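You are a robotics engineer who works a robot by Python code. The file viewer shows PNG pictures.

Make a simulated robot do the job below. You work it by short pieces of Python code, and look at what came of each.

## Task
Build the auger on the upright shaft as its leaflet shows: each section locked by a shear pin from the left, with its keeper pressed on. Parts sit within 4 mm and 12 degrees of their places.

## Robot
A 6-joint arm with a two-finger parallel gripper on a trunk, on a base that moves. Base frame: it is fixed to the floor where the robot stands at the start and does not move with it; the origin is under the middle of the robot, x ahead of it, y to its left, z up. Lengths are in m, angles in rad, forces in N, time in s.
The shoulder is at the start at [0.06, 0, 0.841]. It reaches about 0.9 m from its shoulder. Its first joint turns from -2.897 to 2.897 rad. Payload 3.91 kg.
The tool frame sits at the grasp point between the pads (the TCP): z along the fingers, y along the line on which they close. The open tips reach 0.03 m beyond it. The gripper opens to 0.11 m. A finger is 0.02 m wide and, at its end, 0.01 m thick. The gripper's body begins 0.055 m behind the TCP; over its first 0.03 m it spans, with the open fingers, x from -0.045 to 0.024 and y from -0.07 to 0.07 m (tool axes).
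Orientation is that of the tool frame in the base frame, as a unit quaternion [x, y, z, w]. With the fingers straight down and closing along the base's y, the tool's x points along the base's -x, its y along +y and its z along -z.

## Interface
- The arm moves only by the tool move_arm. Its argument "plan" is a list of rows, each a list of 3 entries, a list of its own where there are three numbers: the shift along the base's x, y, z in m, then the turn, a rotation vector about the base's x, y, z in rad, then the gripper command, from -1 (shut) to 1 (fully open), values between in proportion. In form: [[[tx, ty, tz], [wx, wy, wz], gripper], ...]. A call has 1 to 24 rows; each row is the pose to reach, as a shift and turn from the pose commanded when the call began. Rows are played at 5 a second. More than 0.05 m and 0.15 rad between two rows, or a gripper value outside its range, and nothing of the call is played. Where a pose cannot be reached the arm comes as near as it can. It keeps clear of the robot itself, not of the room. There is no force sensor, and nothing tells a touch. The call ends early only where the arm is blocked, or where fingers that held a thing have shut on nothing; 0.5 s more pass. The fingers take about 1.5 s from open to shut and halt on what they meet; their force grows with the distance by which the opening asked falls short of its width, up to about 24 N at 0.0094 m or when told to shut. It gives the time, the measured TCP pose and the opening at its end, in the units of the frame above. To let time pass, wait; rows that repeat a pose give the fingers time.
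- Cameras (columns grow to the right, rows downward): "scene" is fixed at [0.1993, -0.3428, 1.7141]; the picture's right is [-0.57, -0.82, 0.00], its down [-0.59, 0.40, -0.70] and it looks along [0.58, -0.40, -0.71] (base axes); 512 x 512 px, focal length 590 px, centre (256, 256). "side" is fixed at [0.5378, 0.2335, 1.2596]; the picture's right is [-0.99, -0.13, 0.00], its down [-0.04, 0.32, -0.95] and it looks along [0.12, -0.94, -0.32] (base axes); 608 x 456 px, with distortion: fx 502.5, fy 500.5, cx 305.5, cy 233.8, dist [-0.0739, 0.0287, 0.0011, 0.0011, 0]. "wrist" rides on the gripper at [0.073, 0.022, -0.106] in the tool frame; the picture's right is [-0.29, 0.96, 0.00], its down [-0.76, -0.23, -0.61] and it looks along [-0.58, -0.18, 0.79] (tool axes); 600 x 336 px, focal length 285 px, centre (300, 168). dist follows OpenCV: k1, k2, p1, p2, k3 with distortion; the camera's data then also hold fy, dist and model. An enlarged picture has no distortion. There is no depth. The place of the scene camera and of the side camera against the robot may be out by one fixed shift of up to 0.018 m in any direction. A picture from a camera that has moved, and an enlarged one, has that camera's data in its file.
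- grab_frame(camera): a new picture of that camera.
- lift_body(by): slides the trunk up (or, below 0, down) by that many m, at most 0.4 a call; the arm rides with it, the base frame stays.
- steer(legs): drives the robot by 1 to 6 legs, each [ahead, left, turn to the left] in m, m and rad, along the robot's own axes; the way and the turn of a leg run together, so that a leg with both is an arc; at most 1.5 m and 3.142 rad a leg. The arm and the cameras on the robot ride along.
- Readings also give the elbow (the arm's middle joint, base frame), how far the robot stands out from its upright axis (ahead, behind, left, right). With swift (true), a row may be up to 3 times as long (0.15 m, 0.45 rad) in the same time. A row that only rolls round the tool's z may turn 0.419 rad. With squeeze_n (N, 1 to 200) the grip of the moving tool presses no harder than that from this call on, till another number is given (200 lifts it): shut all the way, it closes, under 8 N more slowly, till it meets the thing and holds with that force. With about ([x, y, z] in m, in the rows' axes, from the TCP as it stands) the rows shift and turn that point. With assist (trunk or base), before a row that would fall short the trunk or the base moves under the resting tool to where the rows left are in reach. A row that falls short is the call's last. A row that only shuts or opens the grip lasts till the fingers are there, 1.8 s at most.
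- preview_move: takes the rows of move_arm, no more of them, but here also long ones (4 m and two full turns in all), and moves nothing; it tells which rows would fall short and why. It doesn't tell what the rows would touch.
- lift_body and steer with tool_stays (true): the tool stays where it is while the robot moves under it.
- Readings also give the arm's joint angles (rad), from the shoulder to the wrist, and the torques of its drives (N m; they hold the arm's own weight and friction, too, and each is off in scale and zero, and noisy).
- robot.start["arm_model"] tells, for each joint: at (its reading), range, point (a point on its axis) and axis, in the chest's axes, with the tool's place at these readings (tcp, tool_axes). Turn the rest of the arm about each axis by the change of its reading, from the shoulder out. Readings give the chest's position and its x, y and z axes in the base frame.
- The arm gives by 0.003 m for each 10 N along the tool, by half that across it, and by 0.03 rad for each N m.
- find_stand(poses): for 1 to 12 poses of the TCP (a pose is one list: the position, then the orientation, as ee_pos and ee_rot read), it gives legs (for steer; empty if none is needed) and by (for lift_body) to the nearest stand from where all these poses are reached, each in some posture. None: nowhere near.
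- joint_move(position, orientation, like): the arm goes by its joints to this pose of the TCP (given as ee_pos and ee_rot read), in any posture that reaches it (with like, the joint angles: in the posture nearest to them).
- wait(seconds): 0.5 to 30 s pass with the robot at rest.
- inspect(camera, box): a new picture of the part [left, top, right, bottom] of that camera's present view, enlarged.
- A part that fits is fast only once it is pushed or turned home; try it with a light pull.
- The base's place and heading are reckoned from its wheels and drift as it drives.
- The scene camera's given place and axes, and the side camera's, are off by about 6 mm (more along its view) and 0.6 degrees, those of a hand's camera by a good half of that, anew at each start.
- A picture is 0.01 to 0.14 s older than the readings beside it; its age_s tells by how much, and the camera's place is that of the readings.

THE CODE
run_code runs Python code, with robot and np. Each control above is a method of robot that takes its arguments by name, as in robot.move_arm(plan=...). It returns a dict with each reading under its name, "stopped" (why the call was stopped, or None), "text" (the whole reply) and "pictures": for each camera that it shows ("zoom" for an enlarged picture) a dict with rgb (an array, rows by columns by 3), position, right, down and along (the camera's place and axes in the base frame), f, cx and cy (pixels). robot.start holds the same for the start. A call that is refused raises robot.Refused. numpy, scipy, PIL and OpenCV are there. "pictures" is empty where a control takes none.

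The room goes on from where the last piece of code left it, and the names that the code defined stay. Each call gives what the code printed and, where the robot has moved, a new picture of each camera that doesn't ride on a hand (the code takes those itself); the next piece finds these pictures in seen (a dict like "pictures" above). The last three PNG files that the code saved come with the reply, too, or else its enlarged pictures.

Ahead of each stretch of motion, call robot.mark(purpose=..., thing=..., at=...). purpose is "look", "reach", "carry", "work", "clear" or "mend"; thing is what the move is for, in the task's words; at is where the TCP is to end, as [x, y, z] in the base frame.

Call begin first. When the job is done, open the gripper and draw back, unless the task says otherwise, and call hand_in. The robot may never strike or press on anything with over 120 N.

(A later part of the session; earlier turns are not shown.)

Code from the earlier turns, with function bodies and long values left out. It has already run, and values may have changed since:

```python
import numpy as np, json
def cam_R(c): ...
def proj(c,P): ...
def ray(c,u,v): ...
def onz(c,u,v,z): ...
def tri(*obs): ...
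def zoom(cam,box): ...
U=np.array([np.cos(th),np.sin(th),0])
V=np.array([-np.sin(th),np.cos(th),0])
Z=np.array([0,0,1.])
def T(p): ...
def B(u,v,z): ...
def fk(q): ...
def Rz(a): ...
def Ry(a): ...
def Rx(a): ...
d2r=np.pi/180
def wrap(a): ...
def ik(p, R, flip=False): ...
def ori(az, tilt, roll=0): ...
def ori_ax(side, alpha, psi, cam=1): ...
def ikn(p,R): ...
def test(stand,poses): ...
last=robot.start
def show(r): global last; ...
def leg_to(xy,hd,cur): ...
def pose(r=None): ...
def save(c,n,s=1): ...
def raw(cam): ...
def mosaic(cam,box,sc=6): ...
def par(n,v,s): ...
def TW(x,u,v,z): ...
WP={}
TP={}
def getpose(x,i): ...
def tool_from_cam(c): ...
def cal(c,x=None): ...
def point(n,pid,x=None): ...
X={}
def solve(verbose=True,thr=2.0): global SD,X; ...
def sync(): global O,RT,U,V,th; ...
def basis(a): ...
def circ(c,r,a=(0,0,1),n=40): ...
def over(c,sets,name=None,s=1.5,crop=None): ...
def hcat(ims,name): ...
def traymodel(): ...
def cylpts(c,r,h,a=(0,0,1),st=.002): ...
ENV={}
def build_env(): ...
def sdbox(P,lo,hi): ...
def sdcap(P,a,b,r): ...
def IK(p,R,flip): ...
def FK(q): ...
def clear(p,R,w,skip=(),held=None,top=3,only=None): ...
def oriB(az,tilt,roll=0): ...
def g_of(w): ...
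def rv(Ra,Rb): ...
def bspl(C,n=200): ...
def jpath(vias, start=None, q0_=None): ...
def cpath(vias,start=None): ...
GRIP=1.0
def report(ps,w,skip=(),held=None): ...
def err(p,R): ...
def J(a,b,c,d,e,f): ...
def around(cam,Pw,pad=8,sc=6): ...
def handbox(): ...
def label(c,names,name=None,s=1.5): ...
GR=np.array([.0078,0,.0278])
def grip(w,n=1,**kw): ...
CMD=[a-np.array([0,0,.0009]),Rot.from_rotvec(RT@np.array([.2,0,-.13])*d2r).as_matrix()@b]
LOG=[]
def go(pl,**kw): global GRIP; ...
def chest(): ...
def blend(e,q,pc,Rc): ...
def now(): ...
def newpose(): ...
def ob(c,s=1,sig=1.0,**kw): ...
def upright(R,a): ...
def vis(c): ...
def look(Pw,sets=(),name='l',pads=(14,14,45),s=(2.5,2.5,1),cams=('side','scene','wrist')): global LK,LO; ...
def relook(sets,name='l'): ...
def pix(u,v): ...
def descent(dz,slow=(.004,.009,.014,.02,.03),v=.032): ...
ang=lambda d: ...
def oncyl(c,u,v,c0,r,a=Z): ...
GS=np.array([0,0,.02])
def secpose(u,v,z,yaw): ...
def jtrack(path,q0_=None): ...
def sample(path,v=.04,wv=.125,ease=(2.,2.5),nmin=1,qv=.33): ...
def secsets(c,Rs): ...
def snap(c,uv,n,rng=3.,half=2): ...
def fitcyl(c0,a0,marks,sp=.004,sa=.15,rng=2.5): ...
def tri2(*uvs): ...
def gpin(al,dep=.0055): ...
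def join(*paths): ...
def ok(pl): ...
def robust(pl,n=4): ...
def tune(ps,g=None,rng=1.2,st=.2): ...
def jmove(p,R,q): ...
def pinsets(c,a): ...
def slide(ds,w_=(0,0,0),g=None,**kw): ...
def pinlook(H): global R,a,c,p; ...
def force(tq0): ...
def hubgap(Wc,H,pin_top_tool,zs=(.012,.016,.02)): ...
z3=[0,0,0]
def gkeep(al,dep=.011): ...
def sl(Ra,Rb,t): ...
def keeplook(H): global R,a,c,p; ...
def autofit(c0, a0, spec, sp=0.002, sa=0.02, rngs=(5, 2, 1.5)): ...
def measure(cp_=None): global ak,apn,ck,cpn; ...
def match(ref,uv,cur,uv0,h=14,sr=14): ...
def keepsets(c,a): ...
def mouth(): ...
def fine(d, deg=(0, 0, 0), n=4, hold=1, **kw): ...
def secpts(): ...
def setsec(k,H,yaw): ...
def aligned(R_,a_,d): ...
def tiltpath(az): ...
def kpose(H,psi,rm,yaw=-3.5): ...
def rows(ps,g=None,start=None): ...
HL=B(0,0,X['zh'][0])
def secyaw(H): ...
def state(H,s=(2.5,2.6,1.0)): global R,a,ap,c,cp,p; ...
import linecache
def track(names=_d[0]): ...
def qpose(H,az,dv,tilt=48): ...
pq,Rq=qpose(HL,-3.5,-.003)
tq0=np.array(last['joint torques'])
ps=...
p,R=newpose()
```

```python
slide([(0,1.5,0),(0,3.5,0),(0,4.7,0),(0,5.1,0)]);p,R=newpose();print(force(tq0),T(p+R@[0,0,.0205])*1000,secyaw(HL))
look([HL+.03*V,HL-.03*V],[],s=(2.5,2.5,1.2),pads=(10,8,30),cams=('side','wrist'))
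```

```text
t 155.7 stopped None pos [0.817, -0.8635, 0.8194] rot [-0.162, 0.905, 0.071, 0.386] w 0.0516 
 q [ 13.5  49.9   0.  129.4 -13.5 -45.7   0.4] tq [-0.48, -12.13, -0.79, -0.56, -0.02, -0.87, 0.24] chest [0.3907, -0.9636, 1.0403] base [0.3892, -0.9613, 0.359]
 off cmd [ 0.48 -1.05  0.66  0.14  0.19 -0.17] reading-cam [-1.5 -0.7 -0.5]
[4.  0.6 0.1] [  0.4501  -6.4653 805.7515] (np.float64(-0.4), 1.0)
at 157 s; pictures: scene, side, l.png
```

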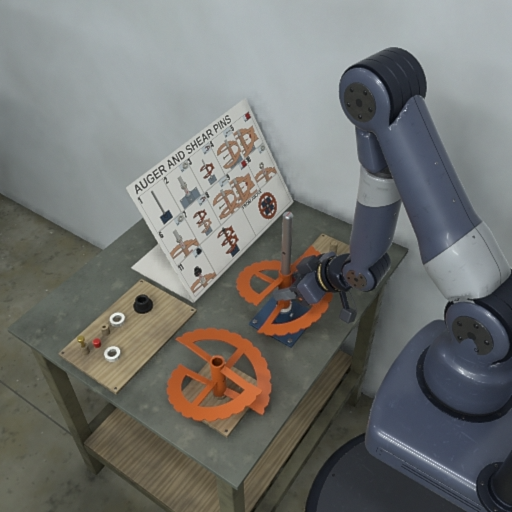

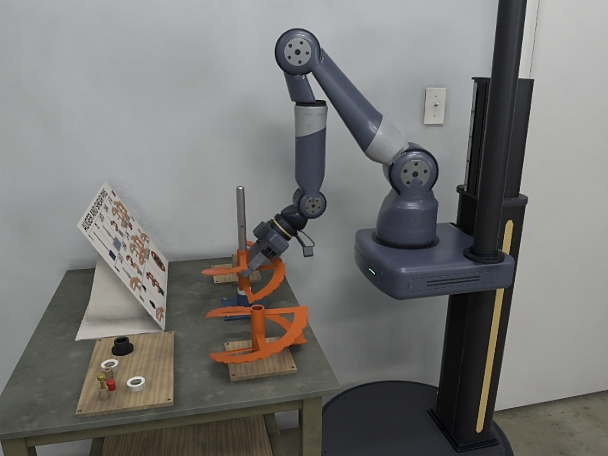

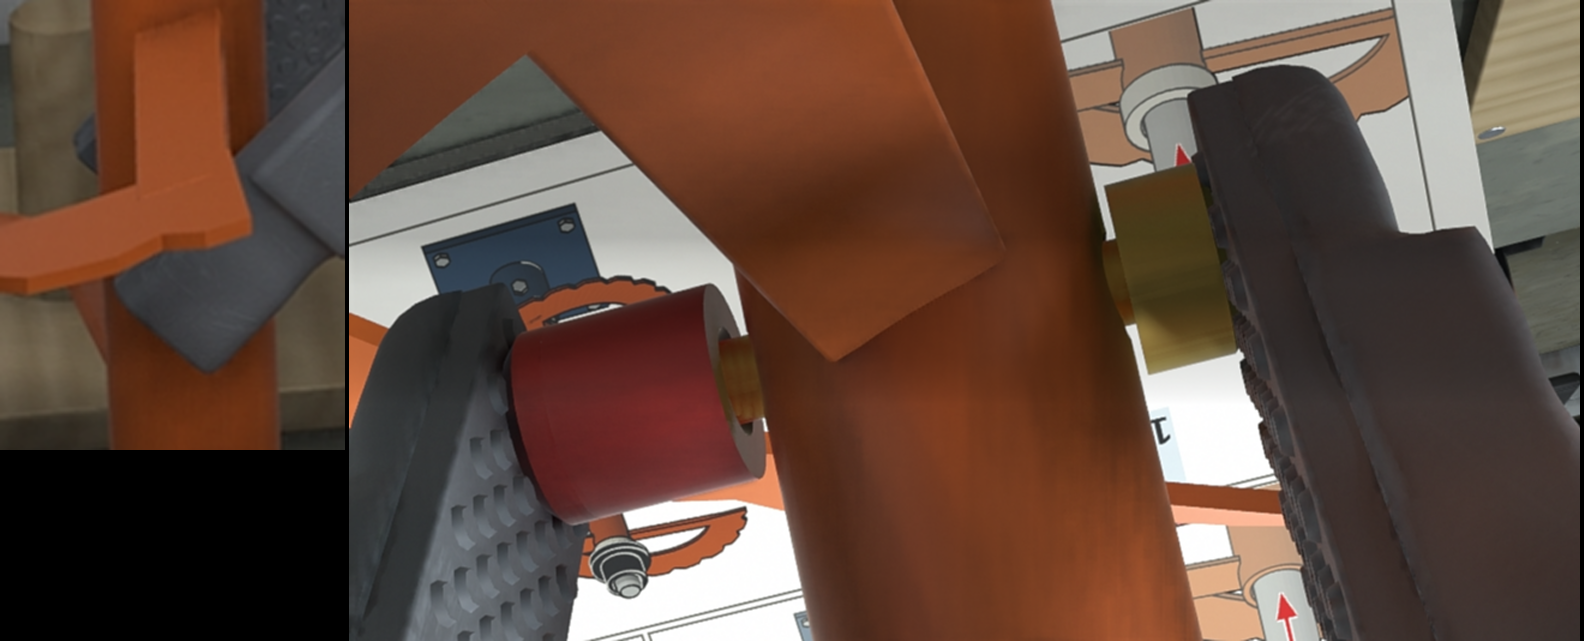

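```python
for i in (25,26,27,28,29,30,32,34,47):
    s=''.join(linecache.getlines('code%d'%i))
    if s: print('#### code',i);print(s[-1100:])
print(GR,GS)
c=WP['ringA'](X);look([c,c-.01*Z],[circ(c,.016),circ(c-.01*Z,.016)],cams=('side','scene'),s=(3,3,1))
```

```text
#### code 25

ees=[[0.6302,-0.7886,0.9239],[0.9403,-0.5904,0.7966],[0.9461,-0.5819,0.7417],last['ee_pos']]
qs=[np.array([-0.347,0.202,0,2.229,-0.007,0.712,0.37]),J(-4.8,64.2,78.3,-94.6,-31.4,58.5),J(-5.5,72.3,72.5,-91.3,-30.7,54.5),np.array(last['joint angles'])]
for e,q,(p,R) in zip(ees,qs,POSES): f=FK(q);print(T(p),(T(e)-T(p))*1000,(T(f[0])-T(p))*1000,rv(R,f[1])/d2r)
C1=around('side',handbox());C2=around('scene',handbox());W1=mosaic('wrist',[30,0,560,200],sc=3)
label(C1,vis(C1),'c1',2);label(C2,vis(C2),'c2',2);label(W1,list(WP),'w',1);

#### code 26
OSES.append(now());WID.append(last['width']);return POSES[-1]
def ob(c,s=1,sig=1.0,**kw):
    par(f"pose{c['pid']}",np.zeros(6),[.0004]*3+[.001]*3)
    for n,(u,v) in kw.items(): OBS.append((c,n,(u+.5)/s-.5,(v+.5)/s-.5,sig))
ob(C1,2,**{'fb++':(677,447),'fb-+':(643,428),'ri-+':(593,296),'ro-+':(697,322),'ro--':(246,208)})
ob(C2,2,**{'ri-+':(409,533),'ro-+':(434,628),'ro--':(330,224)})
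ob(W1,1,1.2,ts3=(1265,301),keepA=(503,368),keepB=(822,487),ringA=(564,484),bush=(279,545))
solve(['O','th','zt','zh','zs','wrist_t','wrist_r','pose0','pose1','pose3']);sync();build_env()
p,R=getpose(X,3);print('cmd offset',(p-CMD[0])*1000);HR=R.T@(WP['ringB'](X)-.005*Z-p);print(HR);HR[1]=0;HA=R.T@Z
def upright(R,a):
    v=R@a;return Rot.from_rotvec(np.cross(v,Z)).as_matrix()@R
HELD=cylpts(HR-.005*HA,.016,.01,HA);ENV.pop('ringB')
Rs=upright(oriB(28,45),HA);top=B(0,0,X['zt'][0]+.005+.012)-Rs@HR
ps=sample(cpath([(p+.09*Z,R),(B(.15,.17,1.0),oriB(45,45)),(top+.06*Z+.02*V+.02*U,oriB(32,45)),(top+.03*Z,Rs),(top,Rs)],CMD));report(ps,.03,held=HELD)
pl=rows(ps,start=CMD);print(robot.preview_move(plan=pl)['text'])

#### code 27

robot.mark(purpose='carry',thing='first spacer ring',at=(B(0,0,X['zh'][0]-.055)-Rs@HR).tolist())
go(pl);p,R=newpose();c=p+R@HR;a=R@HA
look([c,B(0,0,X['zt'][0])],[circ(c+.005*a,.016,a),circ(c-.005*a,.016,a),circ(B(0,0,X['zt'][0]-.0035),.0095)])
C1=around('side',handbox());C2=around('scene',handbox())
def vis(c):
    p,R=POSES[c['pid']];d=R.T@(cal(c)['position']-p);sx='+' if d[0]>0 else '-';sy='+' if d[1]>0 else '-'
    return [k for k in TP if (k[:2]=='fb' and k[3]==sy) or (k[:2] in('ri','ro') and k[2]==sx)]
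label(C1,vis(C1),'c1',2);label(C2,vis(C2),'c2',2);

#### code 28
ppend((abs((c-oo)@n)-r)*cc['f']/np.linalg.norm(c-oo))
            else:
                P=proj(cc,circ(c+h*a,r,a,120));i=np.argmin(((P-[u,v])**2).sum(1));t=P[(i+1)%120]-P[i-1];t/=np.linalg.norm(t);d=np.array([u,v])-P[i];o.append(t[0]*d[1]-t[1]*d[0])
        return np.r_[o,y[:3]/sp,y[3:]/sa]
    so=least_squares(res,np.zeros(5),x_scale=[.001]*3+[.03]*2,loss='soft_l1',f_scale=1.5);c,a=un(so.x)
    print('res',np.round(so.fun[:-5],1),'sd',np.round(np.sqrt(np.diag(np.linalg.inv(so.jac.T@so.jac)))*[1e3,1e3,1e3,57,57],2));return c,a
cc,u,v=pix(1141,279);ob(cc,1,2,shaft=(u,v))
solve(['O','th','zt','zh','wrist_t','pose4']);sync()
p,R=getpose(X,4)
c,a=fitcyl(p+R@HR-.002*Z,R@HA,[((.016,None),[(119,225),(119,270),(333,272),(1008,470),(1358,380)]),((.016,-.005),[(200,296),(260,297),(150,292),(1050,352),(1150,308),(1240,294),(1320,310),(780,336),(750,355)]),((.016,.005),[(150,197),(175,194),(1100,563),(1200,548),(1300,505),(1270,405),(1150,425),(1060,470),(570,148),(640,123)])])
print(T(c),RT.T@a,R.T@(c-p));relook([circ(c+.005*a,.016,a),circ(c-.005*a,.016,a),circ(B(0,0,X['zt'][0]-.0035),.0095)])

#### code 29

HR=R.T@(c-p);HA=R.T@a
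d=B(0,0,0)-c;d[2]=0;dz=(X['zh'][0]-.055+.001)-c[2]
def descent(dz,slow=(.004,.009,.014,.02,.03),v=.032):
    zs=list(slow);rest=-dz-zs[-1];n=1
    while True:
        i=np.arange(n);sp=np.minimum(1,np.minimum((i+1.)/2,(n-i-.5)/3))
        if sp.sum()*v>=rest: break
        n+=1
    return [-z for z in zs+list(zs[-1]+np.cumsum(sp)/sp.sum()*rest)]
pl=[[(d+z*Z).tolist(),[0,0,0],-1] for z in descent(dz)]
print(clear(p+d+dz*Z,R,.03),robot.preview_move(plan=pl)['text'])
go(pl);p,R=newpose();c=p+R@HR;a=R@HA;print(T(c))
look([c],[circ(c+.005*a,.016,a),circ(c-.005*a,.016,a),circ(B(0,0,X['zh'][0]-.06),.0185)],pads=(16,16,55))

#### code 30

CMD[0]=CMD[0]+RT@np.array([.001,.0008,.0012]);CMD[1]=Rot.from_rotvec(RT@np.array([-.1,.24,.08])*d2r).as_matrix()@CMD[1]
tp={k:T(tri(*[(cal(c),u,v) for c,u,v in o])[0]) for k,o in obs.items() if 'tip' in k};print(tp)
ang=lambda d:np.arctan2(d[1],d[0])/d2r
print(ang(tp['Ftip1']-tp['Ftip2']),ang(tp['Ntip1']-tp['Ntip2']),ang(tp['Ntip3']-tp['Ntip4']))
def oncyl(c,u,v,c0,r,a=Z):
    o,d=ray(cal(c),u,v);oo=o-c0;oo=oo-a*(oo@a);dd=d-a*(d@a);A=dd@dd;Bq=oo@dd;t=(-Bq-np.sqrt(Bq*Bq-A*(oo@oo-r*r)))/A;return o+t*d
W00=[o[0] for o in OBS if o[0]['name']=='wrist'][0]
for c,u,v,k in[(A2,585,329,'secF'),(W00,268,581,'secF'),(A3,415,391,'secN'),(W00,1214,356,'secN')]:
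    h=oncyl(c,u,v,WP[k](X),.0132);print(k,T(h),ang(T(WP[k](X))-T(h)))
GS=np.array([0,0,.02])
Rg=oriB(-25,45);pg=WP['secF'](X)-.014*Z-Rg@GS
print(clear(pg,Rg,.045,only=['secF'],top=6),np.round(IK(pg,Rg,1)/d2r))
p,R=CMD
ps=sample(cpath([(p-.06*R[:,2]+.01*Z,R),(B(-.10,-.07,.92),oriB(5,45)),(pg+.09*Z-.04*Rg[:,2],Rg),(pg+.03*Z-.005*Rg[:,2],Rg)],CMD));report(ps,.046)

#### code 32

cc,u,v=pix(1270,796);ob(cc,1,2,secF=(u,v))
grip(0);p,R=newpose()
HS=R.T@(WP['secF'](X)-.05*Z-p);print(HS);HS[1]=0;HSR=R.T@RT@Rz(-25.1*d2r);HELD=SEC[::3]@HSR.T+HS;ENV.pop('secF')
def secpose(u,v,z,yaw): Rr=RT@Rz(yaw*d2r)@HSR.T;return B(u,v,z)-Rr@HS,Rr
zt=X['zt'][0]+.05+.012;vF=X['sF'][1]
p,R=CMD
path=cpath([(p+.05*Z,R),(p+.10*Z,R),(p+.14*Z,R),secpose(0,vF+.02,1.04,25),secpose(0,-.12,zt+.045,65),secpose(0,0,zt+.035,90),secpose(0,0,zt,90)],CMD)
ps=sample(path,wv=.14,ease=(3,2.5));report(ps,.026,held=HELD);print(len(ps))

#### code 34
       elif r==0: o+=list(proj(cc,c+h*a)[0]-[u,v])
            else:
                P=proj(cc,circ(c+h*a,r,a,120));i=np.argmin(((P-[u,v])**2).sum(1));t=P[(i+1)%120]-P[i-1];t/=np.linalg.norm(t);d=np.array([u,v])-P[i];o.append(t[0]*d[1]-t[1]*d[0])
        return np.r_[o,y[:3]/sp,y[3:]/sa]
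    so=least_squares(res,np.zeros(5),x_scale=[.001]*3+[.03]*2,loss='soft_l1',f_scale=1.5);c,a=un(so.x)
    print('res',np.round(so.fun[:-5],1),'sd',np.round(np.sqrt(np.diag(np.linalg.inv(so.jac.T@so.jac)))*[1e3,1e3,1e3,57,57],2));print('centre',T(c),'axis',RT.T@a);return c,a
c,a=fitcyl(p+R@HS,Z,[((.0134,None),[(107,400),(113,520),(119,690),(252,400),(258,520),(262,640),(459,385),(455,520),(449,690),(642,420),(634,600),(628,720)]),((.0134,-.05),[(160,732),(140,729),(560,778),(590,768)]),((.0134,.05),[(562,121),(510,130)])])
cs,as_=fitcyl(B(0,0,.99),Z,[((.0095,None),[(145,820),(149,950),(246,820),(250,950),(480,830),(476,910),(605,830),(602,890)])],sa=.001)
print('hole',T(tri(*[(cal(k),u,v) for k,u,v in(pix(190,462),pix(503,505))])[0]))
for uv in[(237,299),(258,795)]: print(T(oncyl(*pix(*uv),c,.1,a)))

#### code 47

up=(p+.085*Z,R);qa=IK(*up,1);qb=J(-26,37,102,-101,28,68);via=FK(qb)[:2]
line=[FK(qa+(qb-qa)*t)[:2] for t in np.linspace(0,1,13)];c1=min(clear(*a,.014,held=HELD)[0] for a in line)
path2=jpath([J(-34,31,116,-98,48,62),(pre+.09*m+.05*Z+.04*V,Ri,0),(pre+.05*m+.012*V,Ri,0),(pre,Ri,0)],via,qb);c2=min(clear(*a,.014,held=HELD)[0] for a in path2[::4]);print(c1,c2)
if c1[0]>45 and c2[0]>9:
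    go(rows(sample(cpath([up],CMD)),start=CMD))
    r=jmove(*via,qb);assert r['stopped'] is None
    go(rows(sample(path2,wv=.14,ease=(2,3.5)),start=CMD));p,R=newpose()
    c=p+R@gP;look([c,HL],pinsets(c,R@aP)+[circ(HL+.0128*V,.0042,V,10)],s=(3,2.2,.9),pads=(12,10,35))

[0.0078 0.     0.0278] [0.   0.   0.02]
at 159 s; pictures: l.png
```

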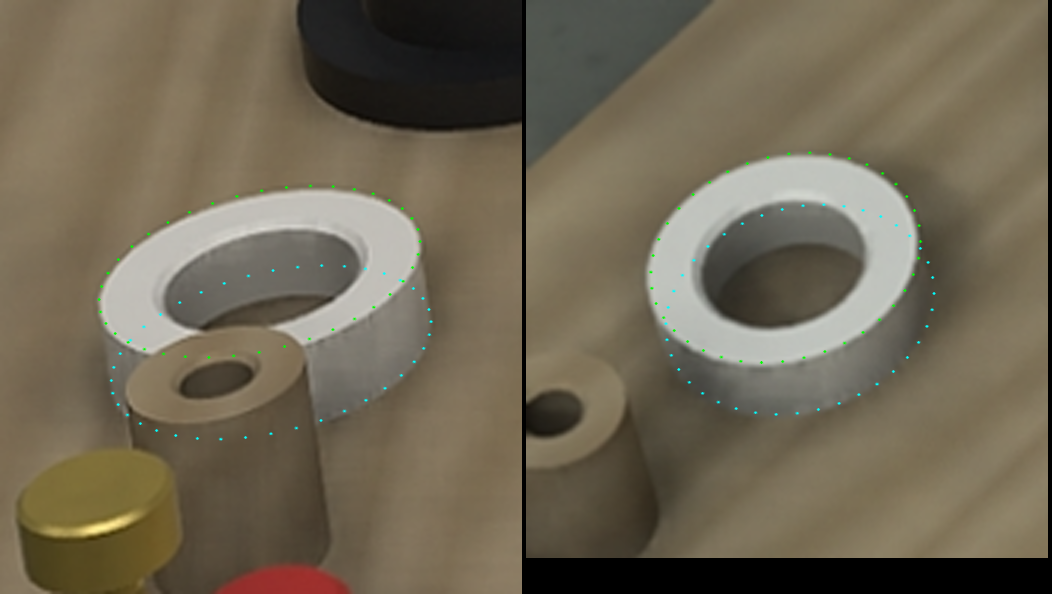

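```python
setsec('sec1',HL,-.4);ENV['keep1']=cylpts(HL-.032*V,.0074,.016,V)
p,R=CMD[0].copy(),CMD[1].copy();back=p-.055*R[:,2]
g=g_of(.062);ps=sample(cpath([(back,R)],tuple(CMD)),v=.022);print(min(clear(*a_,.062,['pin1','keep1'])[0] for a_ in ps))
robot.mark(purpose='clear',thing='first shear pin and keeper',at=back.tolist())
go([[z3,z3,g]]+rows(ps,g,tuple(CMD)));p,R=newpose()
look([HL+.025*V,HL-.035*V],pinsets(HL+.0200*V,-V)[:2]+keepsets(HL-.0324*V,V),s=(2.5,2.5,1.4),pads=(8,8,24));print(secyaw(HL))
for az in(35,40,45,50,55):
    Rg=oriB(az,45);pg=WP['ringA'](X)-.005*Z-Rg@GR;print(az,clear(pg,Rg,.044,['ringA']),np.round(IK(pg,Rg,1)/d2r))
```

```text
(5.8, 'sec1', 'finger')
t 161.1 stopped None pos [0.7789, -0.8739, 0.8562] rot [-0.162, 0.905, 0.07, 0.386] w 0.0619 
 q [ 15.8  41.1   0.  137.7 -15.9 -45.1   0.6] tq [-0.27, -9.76, -0.65, -0.63, -0.01, -1.17, 0.27] chest [0.3907, -0.9634, 1.0402] base [0.3892, -0.9611, 0.359]
 off cmd [ 0.1   1.15 -0.8   0.09  0.24 -0.04] reading-cam [-0.5  0.6 -0.1]
(np.float64(-0.4), 1.0)
35 [(-1.1, 'holderA', 'tip'), (9.5, 'bush', 'finger'), (29.8, 'keepB', 'tip')] [ -7.  77.   0.  60. -94. -19.  74.]
40 [(0.6, 'holderA', 'tip'), (11.7, 'bush', 'finger'), (25.5, 'leaflet', 'body')] [  -6.   78.    0.   58. -100.  -23.   76.]
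45 [(3.0, 'holderA', 'tip'), (13.7, 'bush', 'finger'), (23.6, 'leaflet', 'body')] [  -5.   79.    0.   56. -105.  -28.   77.]
50 [(5.4, 'holderA', 'tip'), (15.6, 'bush', 'finger'), (25.7, 'leaflet', 'body')] [  -4.   80.    0.   53. -110.  -33.   77.]
55 [(7.6, 'holderA', 'tip'), (17.0, 'bush', 'finger'), (17.9, 'leaflet', 'wrist')] [  -3.   81.    0.   50. -114.  -37.   78.]
at 161 s; pictures: scene, side, l.png
```

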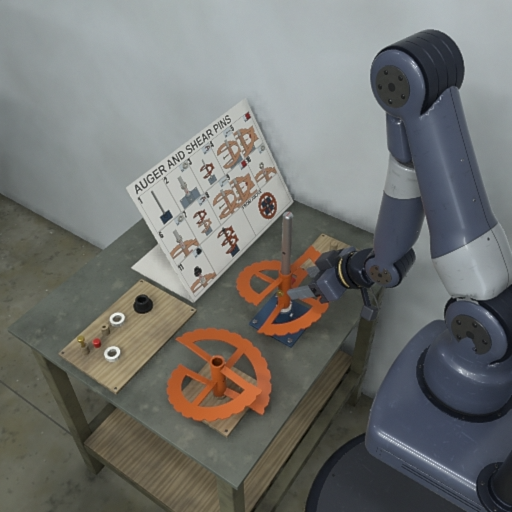

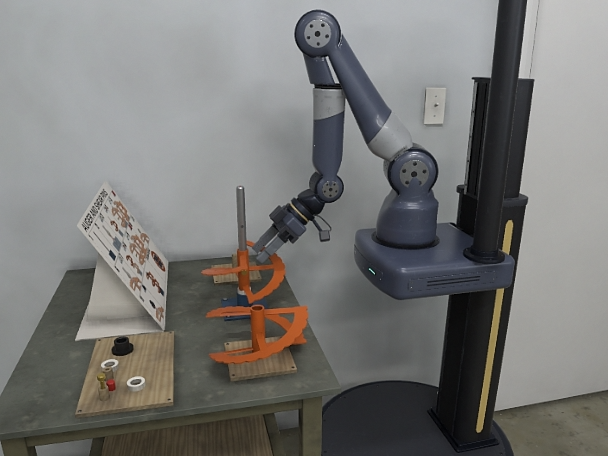

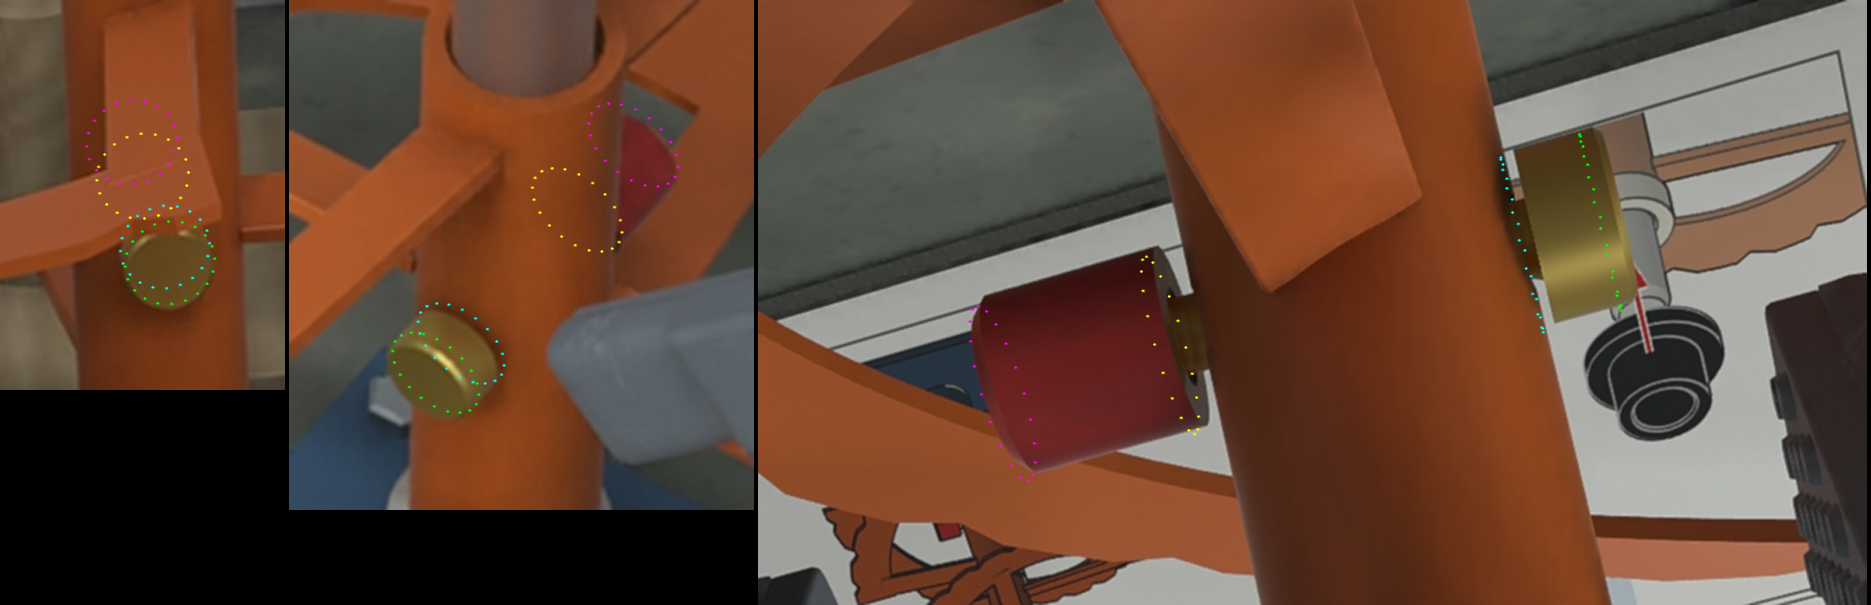

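```python
WK1=LK['wrist']
Rg=oriB(50,45);pg=WP['ringA'](X)-.005*Z-Rg@GR
p,R=CMD[0].copy(),CMD[1].copy()
path=cpath([(p-.05*R[:,2],R),(B(-.07,.09,.93),oriB(20,45)),(B(.10,.19,.92),oriB(42,45)),(pg+.10*Z-.02*Rg[:,2],Rg),(pg+.035*Z,Rg),(pg+.005*Z,Rg)],tuple(CMD))
ps=sample(path,ease=(2,4));report(ps[:3],.062);report(ps[3:],.044,skip=['ringA'])
pl=rows(ps,[g,g_of(.044),g_of(.044),g_of(.044)],tuple(CMD));print(len(pl),ok(pl))
if ok(pl) and min(clear(*a_,.044,['ringA'])[0][0] for a_ in ps[3:])>5:
    robot.mark(purpose='reach',thing='second spacer ring',at=pg.tolist())
    go(pl);p,R=newpose();c=WP['ringA'](X)
    look([c,c-.01*Z],[circ(c,.016),circ(c-.01*Z,.016),[p+R@TP[k](X,last['width']) for k in TP if k[:3]=='tip']],s=(2.2,2.2,1),pads=(14,14,35));print(RT.T@(pg-p)*1000)
```

```text
[-0.065 -0.004  0.868] [ 17  38   0 140 -18 -44   1] [(14.1, 'sec1', 'tip'), (36.4, 'shaft', 'tip')]
[-0.077  0.015  0.892] [ 15  30   0 143 -22 -39   4] [(39.6, 'shaft', 'tip'), (42.2, 'sec1', 'tip')]
[-0.07   0.047  0.909] [  9  24   0 141 -27 -32   9] [(27.0, 'shaft', 'tip'), (43.3, 'sec1', 'tip')]
[-0.051  0.078  0.918] [  4  23   0 137 -34 -28  15] [(44.8, 'shaft', 'finger'), (48.5, 'sec1', 'tip')]
[-0.026  0.105  0.922] [  0  24   0 132 -43 -25  23] [(42.0, 'shaft', 'body'), (45.2, 'sec1', 'tip')]
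[0.004 0.128 0.923] [ -2  27   0 126 -53 -23  32] [(46.0, 'shaft', 'body'), (53.2, 'sec1', 'tip')]
[0.036 0.147 0.921] [ -4  30   0 119 -64 -22  41] [(43.0, 'shaft', 'body'), (70.7, 'sec1', 'tip')]
[0.071 0.163 0.916] [ -5  35   0 111 -75 -23  50] [(43.8, 'shaft', 'wrist'), (83.6, 'secN', 'tip')]
[0.106 0.175 0.909] [ -5  39   0 104 -85 -24  58] [(33.8, 'shaft', 'wrist'), (65.1, 'sec1', 'cam')]
[0.141 0.183 0.9  ] [ -5  44   0  96 -94 -26  65] [(37.1, 'shaft', 'wrist'), (56.3, 'sec1', 'cam')]
[0.176 0.188 0.887] [  -4   50    0   87 -101  -28   71] [(53.3, 'shaft', 'wrist'), (55.1, 'sec1', 'cam')]
[0.21  0.191 0.871] [  -4   55    0   79 -107  -30   76] [(54.8, 'sec1', 'cam'), (63.1, 'shaft', 'fore')]
[0.241 0.193 0.849] [  -4   61    0   70 -111  -32   80] [(52.6, 'leaflet', 'body'), (58.5, 'sec1', 'cam')]
[0.265 0.195 0.82 ] [  -4   68    0   63 -113  -33   81] [(33.3, 'leaflet', 'body'), (57.3, 'shaft', 'fore')]
[0.277 0.199 0.789] [  -4   73    0   58 -113  -33   81] [(20.3, 'leaflet', 'body'), (37.6, 'holderA', 'tip')]
[0.281 0.2   0.765] [  -4   76    0   55 -112  -33   80] [(17.7, 'holderA', 'tip'), (19.0, 'leaflet', 'body')]
[0.282 0.201 0.75 ] [  -4   78    0   54 -111  -33   78] [(6.5, 'holderA', 'tip'), (22.5, 'leaflet', 'body')]
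[0.282 0.201 0.744] [  -4   79    0   53 -110  -33   78] [(5.6, 'holderA', 'tip'), (19.1, 'bush', 'finger')]
18 True
t 165.1 stopped None pos [1.0228, -0.5638, 0.7444] rot [-0.533, 0.756, 0.221, 0.311] w 0.0438 
 q [  -4.1   79.3    0.    53.1 -110.6  -32.7   78.1] tq [0.0, -21.73, -0.61, -7.06, 0.38, -0.24, 0.26] chest [0.3914, -0.9628, 1.0402] base [0.3892, -0.9611, 0.359]
 off cmd [-0.05  1.17 -0.44 -0.04  0.1   0.01] reading-cam [-0.3 -0.2  0.6]
[ 0.053  -1.1707 -4.5565]
at 165 s; pictures: scene, side, l.png
```

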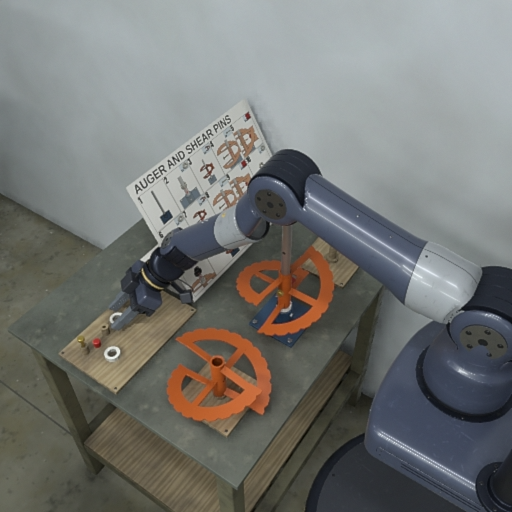

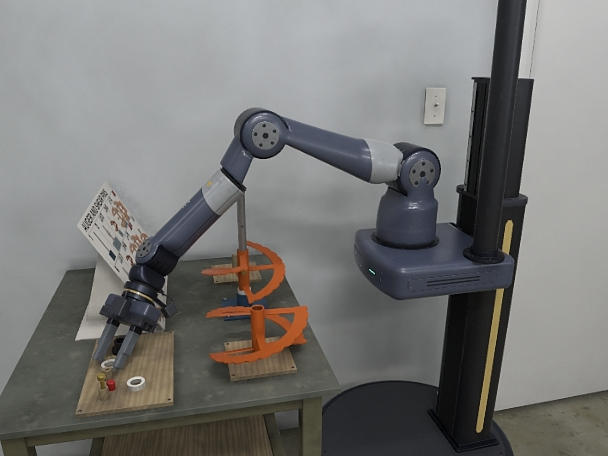

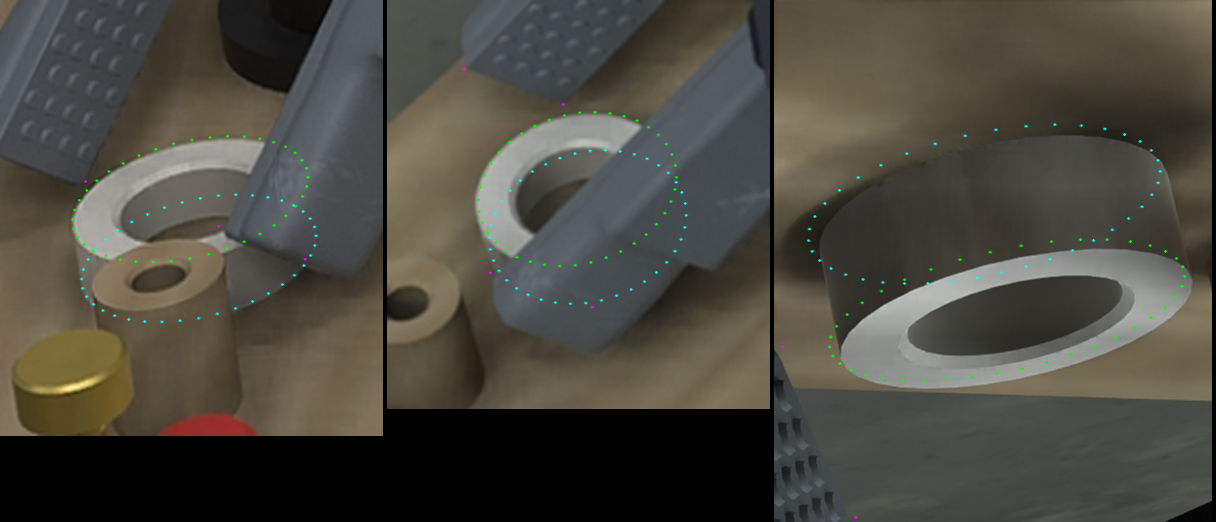

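```python
d=(RT@np.array([0,0,-.0046])).tolist()
go([[d,z3,GRIP],[d,z3,GRIP],[d,z3,-1]],squeeze_n=14);p,R=newpose()
HR=R.T@(WP['ringA'](X)-.0046*Z-p);print(HR);HR[1]=0;HA=R.T@Z
HELD=cylpts(HR-.005*HA,.016,.01,HA);ENV.pop('ringA')
Rs=upright(oriB(28,45),HA);top=B(0,0,X['zt'][0]+.005+.012)-Rs@HR
p,R=CMD[0].copy(),CMD[1].copy()
path=cpath([(p+.035*Z,R),(p+.10*Z-.01*U+.01*V,R),(B(.14,.18,1.0),oriB(43,45)),(top+.06*Z+.03*V+.02*U,oriB(32,45)),(top+.03*Z,Rs),(top,Rs)],tuple(CMD))
ps=sample(path,ease=(2.5,3));report(ps,.031,held=HELD);pl=rows(ps,start=tuple(CMD))
if .028<last['width']<.034 and ok(pl) and min(clear(*a_,.031,held=HELD)[0][0] for a_ in ps)>6:
    robot.mark(purpose='carry',thing='second spacer ring',at=(HL+.055*Z-Rs@HR).tolist())
    go(pl);p,R=newpose();c=p+R@HR;a=R@HA
    look([c,B(0,0,X['zt'][0])],[circ(c+.005*a,.016,a),circ(c-.005*a,.016,a),circ(B(0,0,X['zt'][0]-.0035),.0095)],s=(2,2,.9))
```

```text
t 166.5 stopped None pos [1.0234, -0.5623, 0.7392] rot [-0.532, 0.757, 0.219, 0.311] w 0.0307 
 q [  -4.2   80.     0.    52.4 -110.8  -32.6   78.4] tq [0.01, -21.31, -0.6, -7.31, 0.37, -0.33, 0.29] chest [0.3914, -0.9628, 1.0402] base [0.3892, -0.9611, 0.359]
 off cmd [ 1.01  1.7  -0.61 -0.14  0.2  -0.05] reading-cam [-0.3  0.5  0.2]
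[ 0.0086 -0.0003  0.026 ]
[0.282 0.201 0.752] [  -4   78    0   54 -111  -33   79] [(7.9, 'holderA', 'tip'), (22.1, 'leaflet', 'body')]
[0.279 0.203 0.78 ] [  -4   74    0   57 -113  -33   81] [(21.6, 'leaflet', 'body'), (23.3, 'holderA', 'held')]
[0.268 0.204 0.818] [  -5   68    0   62 -114  -33   82] [(38.3, 'leaflet', 'body'), (58.4, 'holderA', 'held')]
[0.25  0.203 0.854] [  -5   62    0   68 -114  -32   83] [(56.9, 'leaflet', 'body'), (72.0, 'sec1', 'cam')]
[0.229 0.199 0.886] [  -5   56    0   74 -114  -32   84] [(79.5, 'sec1', 'cam'), (79.6, 'leaflet', 'body')]
[0.206 0.193 0.917] [  -4   49    0   80 -114  -31   85] [(86.1, 'shaft', 'fore'), (94.1, 'sec1', 'cam')]
[0.181 0.183 0.947] [  -4   43    0   86 -115  -31   87] [(80.8, 'shaft', 'wrist'), (112.9, 'sec1', 'cam')]
[0.156 0.17  0.974] [  -3   37    0   91 -116  -31   89] [(64.7, 'shaft', 'cam'), (132.6, 'sec1', 'cam')]
[0.132 0.153 1.   ] [  -1   31    0   96 -119  -32   91] [(47.2, 'shaft', 'cam'), (154.2, 'sec1', 'cam')]
[0.107 0.132 1.024] [   1   25    0  100 -121  -33   94] [(44.3, 'shaft', 'cam'), (175.9, 'sec1', 'held')]
[0.084 0.109 1.045] [   5   19    0  103 -124  -35   96] [(57.1, 'shaft', 'cam'), (184.5, 'sec1', 'held')]
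[0.06  0.084 1.063] [   9   14    0  106 -126  -38   98] [(78.9, 'shaft', 'cam'), (194.9, 'sec1', 'tip')]
[0.037 0.056 1.079] [  14    9    0  108 -128  -41   99] [(66.9, 'shaft', 'held'), (199.9, 'sec1', 'held')]
[0.013 0.026 1.087] [  19    6    0  110 -129  -45   98] [(52.0, 'shaft', 'held'), (202.6, 'sec1', 'held')]
[-0.006  0.001  1.076] [  25    5    0  113 -127  -45   94] [(39.6, 'shaft', 'held'), (191.8, 'sec1', 'held')]
[-0.01  -0.005  1.057] [  26    6    0  116 -124  -43   89] [(21.3, 'shaft', 'held'), (172.6, 'sec1', 'held')]
[-0.011 -0.006  1.049] [  26    7    0  116 -123  -42   87] [(13.9, 'shaft', 'held'), (164.7, 'sec1', 'held')]
t 171.1 stopped None pos [0.8182, -0.8607, 1.0488] rot [-0.379, 0.843, 0.157, 0.348] w 0.0307 
 q [  25.7    7.     0.   116.6 -122.3  -42.2   86.7] tq [-0.12, -6.76, -0.63, -8.0, 0.57, -0.08, 0.2] chest [0.3904, -0.9642, 1.0409] base [0.3892, -0.9611, 0.359]
 off cmd [-1.03  1.48 -0.26  0.02 -0.06  0.02] reading-cam [-2.  -0.7 -0.3]
at 171 s; pictures: scene, side, l.png
```

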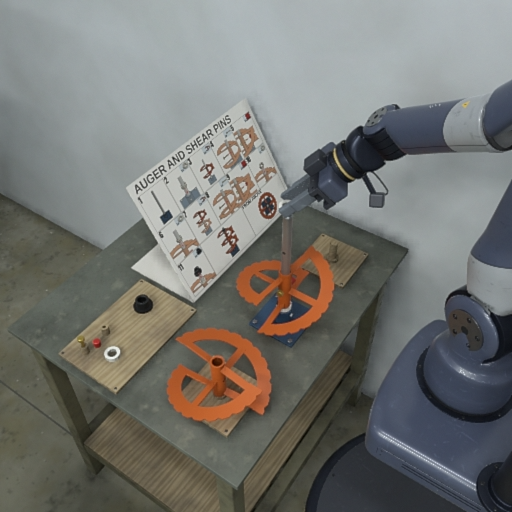

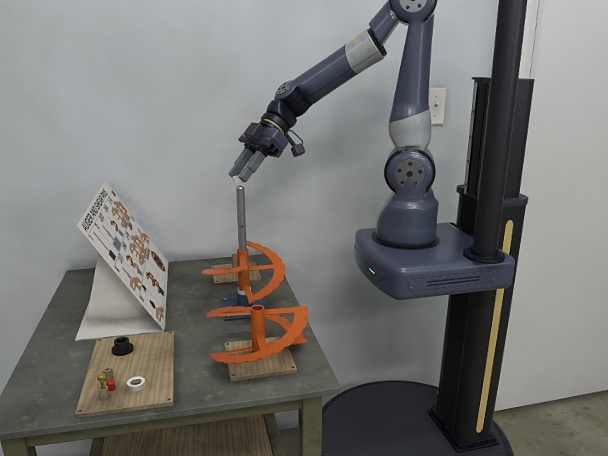

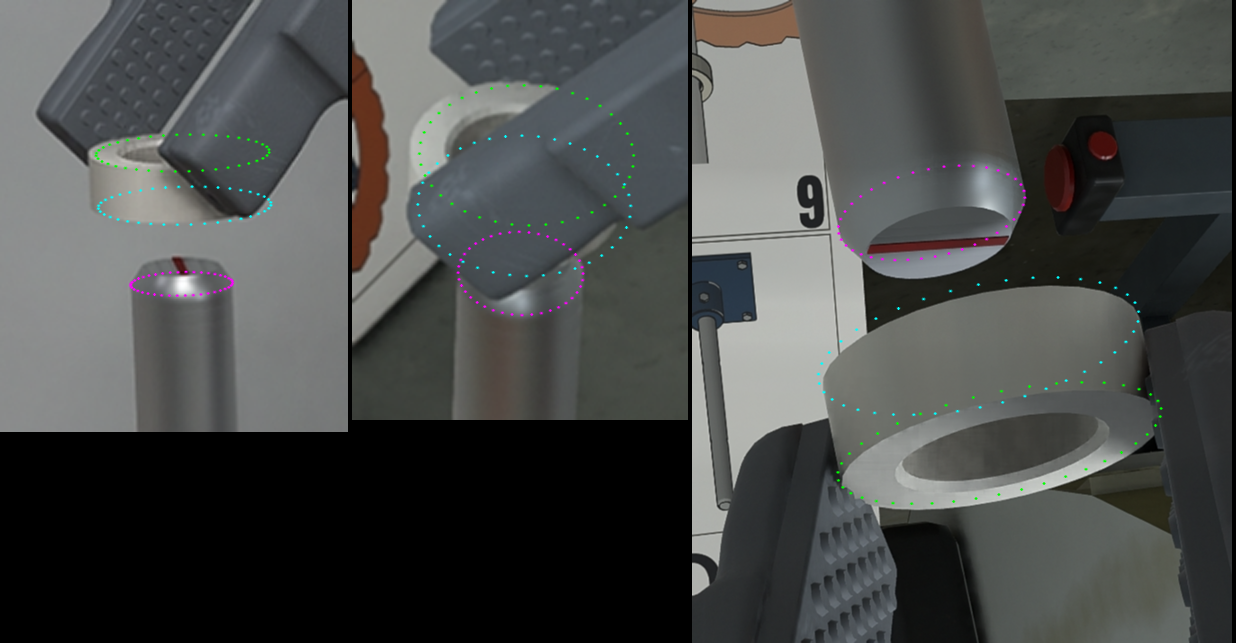

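```python
c,a=fitcyl(p+R@HR+.0014*U,R@HA,[((.016,None),[(89,170),(90,195),(832,440),(1147,365)]),((.016,-.005),[(130,221),(180,224),(870,338),(950,302),(1040,286),(1110,292)]),((.016,.005),[(115,138),(900,508),(1000,502),(1100,470),(440,103),(500,82)])],rng=2.5)
HR=R.T@(c-p);HA=R.T@a
d=B(0,0,0)-c;d[2]=0;dz=(HL[2]+.055+.0005)-c[2];print(RT.T@d*1000,dz)
pl=[[(d+z*Z).tolist(),z3,-1] for z in descent(dz)]
print(clear(p+d+dz*Z,R,.031,top=4),clear(p+d+dz*Z,R,.042,top=4),ok(pl))
if np.linalg.norm(d)<.004 and a@Z>.998 and clear(p+d+dz*Z,R,.031)[0][0]>1:
    go(pl);p,R=newpose();c=p+R@HR;a=R@HA;print(T(c))
    look([c],[circ(c+.005*a,.016,a),circ(c-.005*a,.016,a)],pads=(16,16,55),s=(2,2,.9))
```

```text
res [ 0.5 -0.2  0.  -1.  -0.9 -1.2 -7.2  0.9  0.3  0.3  0.1 -1.  -0.3  0.5  0.2  0.3] sd [0.18 0.16 0.09 0.35 0.27]
centre [0.0005 0.0021 1.0248] axis [-0.0055  0.0042  1.    ]
[-0.5245 -2.1027  0.    ] -0.164155536872429
[(2.5, 'sec1', 'tip'), (6.0, 'shaft', 'tip'), (44.7, 'keep1', 'tip'), (45.0, 'pin1', 'tip')] [(7.5, 'sec1', 'tip'), (11.5, 'shaft', 'tip'), (45.1, 'keep1', 'tip'), (45.5, 'pin1', 'tip')] True
t 173.8 stopped None pos [0.82, -0.8635, 0.8861] rot [-0.38, 0.841, 0.162, 0.349] w 0.0301 
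 q [ 26.9  35.7   0.  123.4 -78.1 -36.8  30.1] tq [2.71, -10.88, -0.67, -5.04, 0.68, 1.9, 0.23] chest [0.3901, -0.9634, 1.0397] base [0.3892, -0.9611, 0.359]
 off cmd [-1.04  0.29 -0.23  0.57 -0.19  0.45] reading-cam [-0.7 -0.6  1.1]
[-0.     -0.0009  0.8608]
at 174 s; pictures: scene, side, l.png
```

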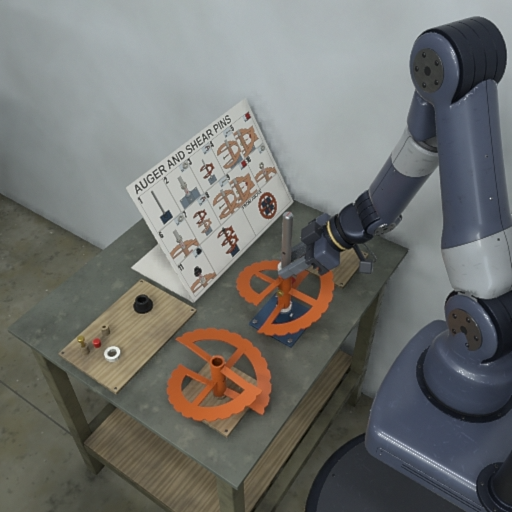

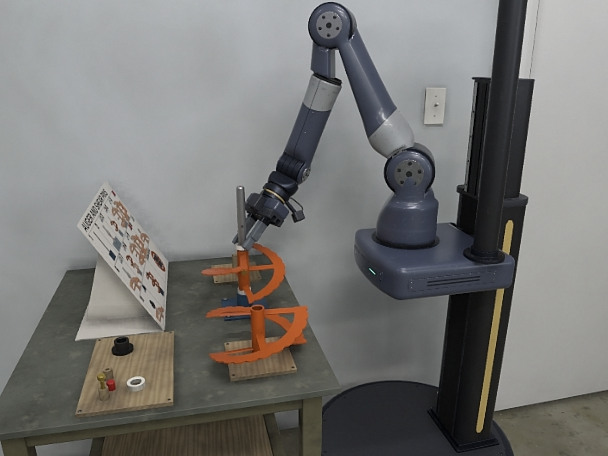

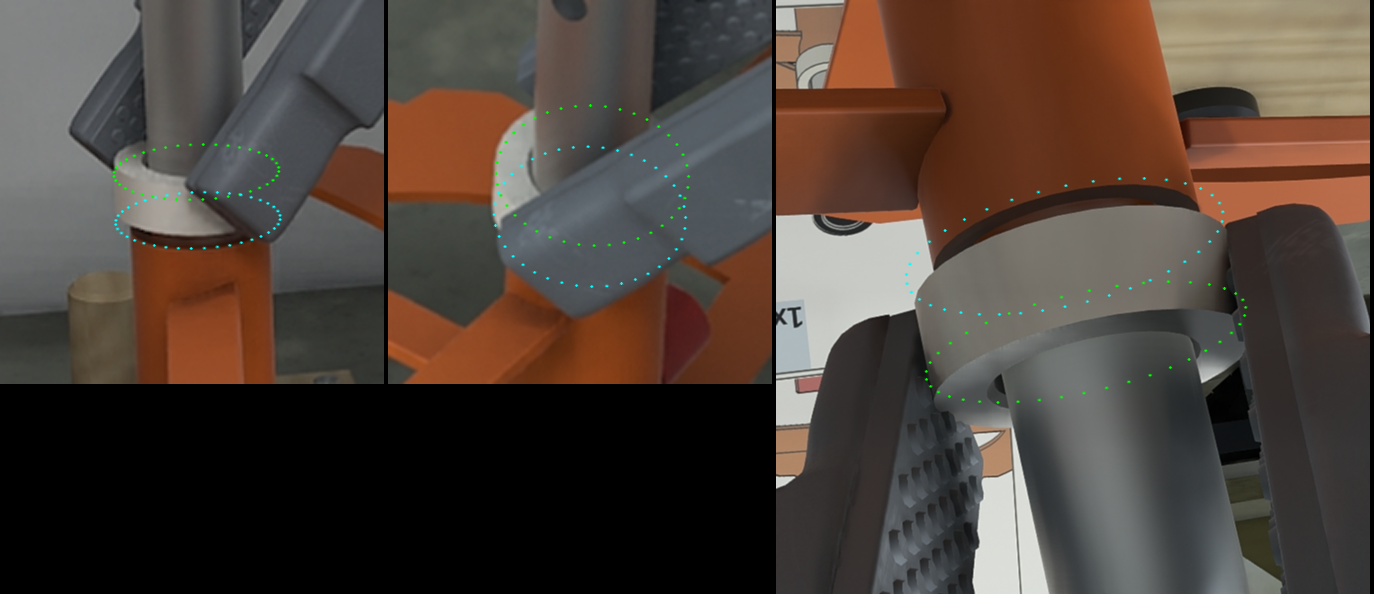

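```python
d=(RT@np.array([0,.002,-.0022])).tolist();g=g_of(.046)
go([[d,z3,-1],[d,z3,-1],[d,z3,g]]);ENV['ring2']=cylpts(HL+.05*Z,.016,.01)
Rg=oriB(0,45);pg=WP['secN'](X)-.014*Z-Rg@GS
print(clear(pg,Rg,.046,top=4),clear(pg,Rg,.046,only=['secN'],top=5),np.round(IK(pg,Rg,1)/d2r))
p,R=CMD[0].copy(),CMD[1].copy()
path=cpath([(p-.05*R[:,2]+.004*Z,R),(p-.10*R[:,2]-.01*U+.02*V,R),(B(-.095,.10,.96),oriB(10,45)),(pg+.10*Z-.04*Rg[:,2],Rg),(pg+.04*Z-.005*Rg[:,2],Rg),(pg,Rg)],tuple(CMD))
ps=sample(path,ease=(2.5,4));report(ps,.046);pl=rows(ps,start=tuple(CMD));print(ok(pl))
p,R=newpose();c=WP['secN'](X)
look([c+.1*U,c-.1*U,c-.1*Z+.1*V],secsets(c-.05*Z,RT),cams=('side','scene'),s=(1.6,1.6,1))
```

```text
t 174.8 stopped None pos [0.823, -0.8637, 0.882] rot [-0.378, 0.844, 0.158, 0.347] w 0.0461 
 q [ 26.5  35.9   0.  123.5 -76.9 -36.2  29.3] tq [-0.39, -11.33, -0.6, -2.87, 0.24, -0.97, 0.23] chest [0.3918, -0.964, 1.041] base [0.3893, -0.9612, 0.359]
 off cmd [ 0.25 -2.38 -0.68  0.12 -0.01  0.09] reading-cam [ 0.7 -1.2 -0.3]
[(9.3, 'secN', 'tip'), (25.8, 'pegN', 'tip'), (86.8, 'sec1', 'body'), (108.8, 'table', 'cam')] [(9.3, 'secN', 'tip'), (10.1, 'secN', 'finger'), (27.5, 'secN', 'body'), (43.4, 'secN', 'cam'), (52.3, 'secN', 'wrist')] [-38.  50.   0. 119.  47. -37. -11.]
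[-0.019 -0.01   0.892] [ 27  33   0 125 -80 -36  32] [(7.2, 'ring2', 'tip'), (13.3, 'shaft', 'tip')]
[-0.037 -0.016  0.913] [ 30  28   0 127 -87 -37  37] [(13.9, 'shaft', 'tip'), (25.7, 'ring2', 'tip')]
[-0.065 -0.012  0.939] [ 33  20   0 131 -93 -37  44] [(26.1, 'shaft', 'tip'), (56.5, 'ring2', 'tip')]
[-0.083  0.019  0.953] [ 26  12   0 137 -85 -32  46] [(35.0, 'shaft', 'tip'), (72.3, 'ring2', 'tip')]
[-0.087  0.052  0.956] [ 14   8   0 141 -67 -23  42] [(49.1, 'shaft', 'tip'), (82.1, 'ring2', 'tip')]
[-0.087  0.072  0.957] [  5   7   0 142 -48 -18  33] [(61.0, 'shaft', 'tip'), (89.4, 'ring2', 'tip')]
[-0.086  0.087  0.957] [ -2   7   0 142 -30 -15  21] [(70.2, 'shaft', 'tip'), (95.4, 'ring2', 'tip')]
[-0.085  0.099  0.957] [ -8   7   0 142 -11 -14   8] [(78.6, 'shaft', 'tip'), (100.9, 'ring2', 'tip')]
[-0.083  0.111  0.956] [-13   8   0 141   7 -14  -5] [(87.1, 'shaft', 'tip'), (101.5, 'sec1', 'tip')]
[-0.08   0.125  0.955] [-18   9   0 140  26 -15 -18] [(97.4, 'shaft', 'tip'), (99.5, 'sec1', 'tip')]
[-0.074  0.144  0.953] [-24  12   0 138  44 -18 -30] [(96.1, 'sec1', 'tip'), (112.4, 'shaft', 'tip')]
[-0.062  0.176  0.946] [-33  17   0 133  61 -23 -38] [(94.3, 'sec1', 'tip'), (107.5, 'secN', 'tip')]
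[-0.046  0.206  0.928] [-38  24   0 128  67 -27 -37] [(85.1, 'secN', 'tip'), (95.5, 'sec1', 'tip')]
[-0.031  0.223  0.897] [-39  33   0 124  63 -30 -30] [(52.5, 'secN', 'tip'), (94.3, 'sec1', 'tip')]
[-0.021  0.229  0.864] [-39  40   0 122  56 -33 -21] [(20.4, 'secN', 'tip'), (69.6, 'pegN', 'tip')]
[-0.017  0.23   0.839] [-38  46   0 120  51 -35 -15] [(9.2, 'secN', 'tip'), (45.3, 'pegN', 'tip')]
[-0.015  0.23   0.823] [-38  49   0 119  48 -36 -12] [(9.3, 'secN', 'tip'), (30.9, 'pegN', 'tip')]
[-0.014  0.23   0.817] [-38  50   0 119  47 -37 -11] [(9.3, 'secN', 'tip'), (25.8, 'pegN', 'tip')]
True
at 175 s; pictures: scene, side
```

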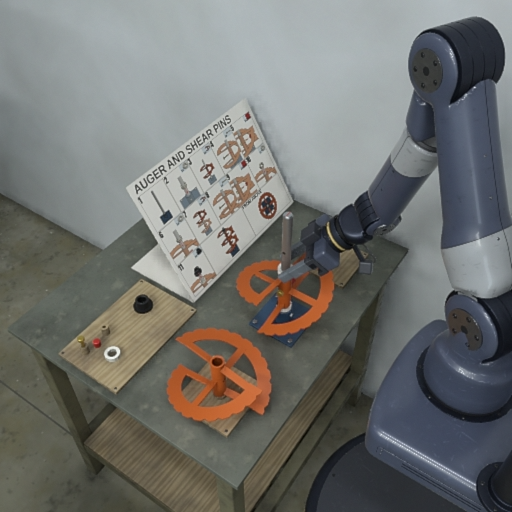

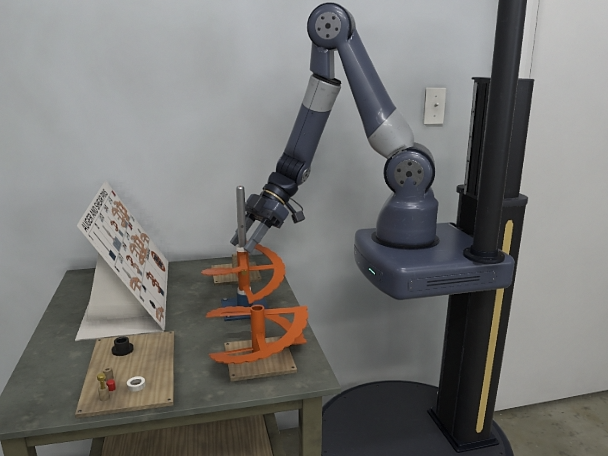

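```python
p,R=CMD[0].copy(),CMD[1].copy()
path=cpath([(p-.04*R[:,2]+.002*Z,R),(p-.075*R[:,2]-.015*U+.012*V,R),(B(-.085,.10,.92),oriB(12,50)),(pg+.09*Z-.035*Rg[:,2],Rg),(pg+.04*Z-.005*Rg[:,2],Rg),(pg,Rg)],tuple(CMD))
ps=sample(path,ease=(2.5,4));report(ps,.046);pl=rows(ps,start=tuple(CMD));print(ok(pl))
relook(secsets(c-.05*Z,RT),name='m')
```

```text
[-0.019 -0.009  0.892] [ 27  34   0 125 -79 -36  31] [(7.0, 'ring2', 'tip'), (13.0, 'sec1', 'tip')]
[-0.037 -0.015  0.91 ] [ 30  29   0 127 -85 -37  36] [(12.9, 'shaft', 'tip'), (22.9, 'ring2', 'tip')]
[-0.064 -0.001  0.927] [ 30  22   0 133 -83 -36  36] [(21.1, 'shaft', 'tip'), (44.2, 'ring2', 'tip')]
[-0.075  0.027  0.929] [ 23  20   0 139 -66 -34  27] [(27.2, 'shaft', 'tip'), (48.1, 'ring2', 'tip')]
[-0.077  0.051  0.927] [ 15  20   0 141 -48 -33  19] [(39.6, 'shaft', 'tip'), (54.1, 'ring2', 'tip')]
[-0.078  0.073  0.926] [  6  20   0 143 -31 -33  12] [(54.2, 'shaft', 'tip'), (63.6, 'ring2', 'tip')]
[-0.076  0.095  0.925] [ -4  20   0 143 -13 -32   5] [(70.5, 'shaft', 'tip'), (71.9, 'sec1', 'tip')]
[-0.073  0.118  0.925] [-14  21   0 142   4 -31  -2] [(70.9, 'sec1', 'tip'), (88.8, 'shaft', 'tip')]
[-0.067  0.142  0.925] [-23  22   0 140  22 -30  -9] [(68.9, 'sec1', 'tip'), (98.7, 'secN', 'tip')]
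[-0.059  0.169  0.924] [-30  23   0 136  39 -29 -18] [(73.1, 'sec1', 'tip'), (87.3, 'secN', 'tip')]
[-0.046  0.2    0.917] [-36  27   0 130  56 -29 -27] [(73.9, 'secN', 'tip'), (84.5, 'sec1', 'tip')]
[-0.03   0.222  0.893] [-39  34   0 124  60 -31 -27] [(47.9, 'secN', 'tip'), (92.4, 'sec1', 'tip')]
[-0.021  0.229  0.861] [-39  41   0 122  55 -33 -20] [(18.2, 'secN', 'tip'), (67.2, 'pegN', 'tip')]
[-0.016  0.23   0.838] [-38  46   0 120  50 -35 -15] [(9.2, 'secN', 'tip'), (44.3, 'pegN', 'tip')]
[-0.015  0.23   0.823] [-38  49   0 119  48 -36 -12] [(9.3, 'secN', 'tip'), (30.6, 'pegN', 'tip')]
[-0.014  0.23   0.817] [-38  50   0 119  47 -37 -11] [(9.3, 'secN', 'tip'), (25.8, 'pegN', 'tip')]
True
at 175 s; pictures: scene, side
```

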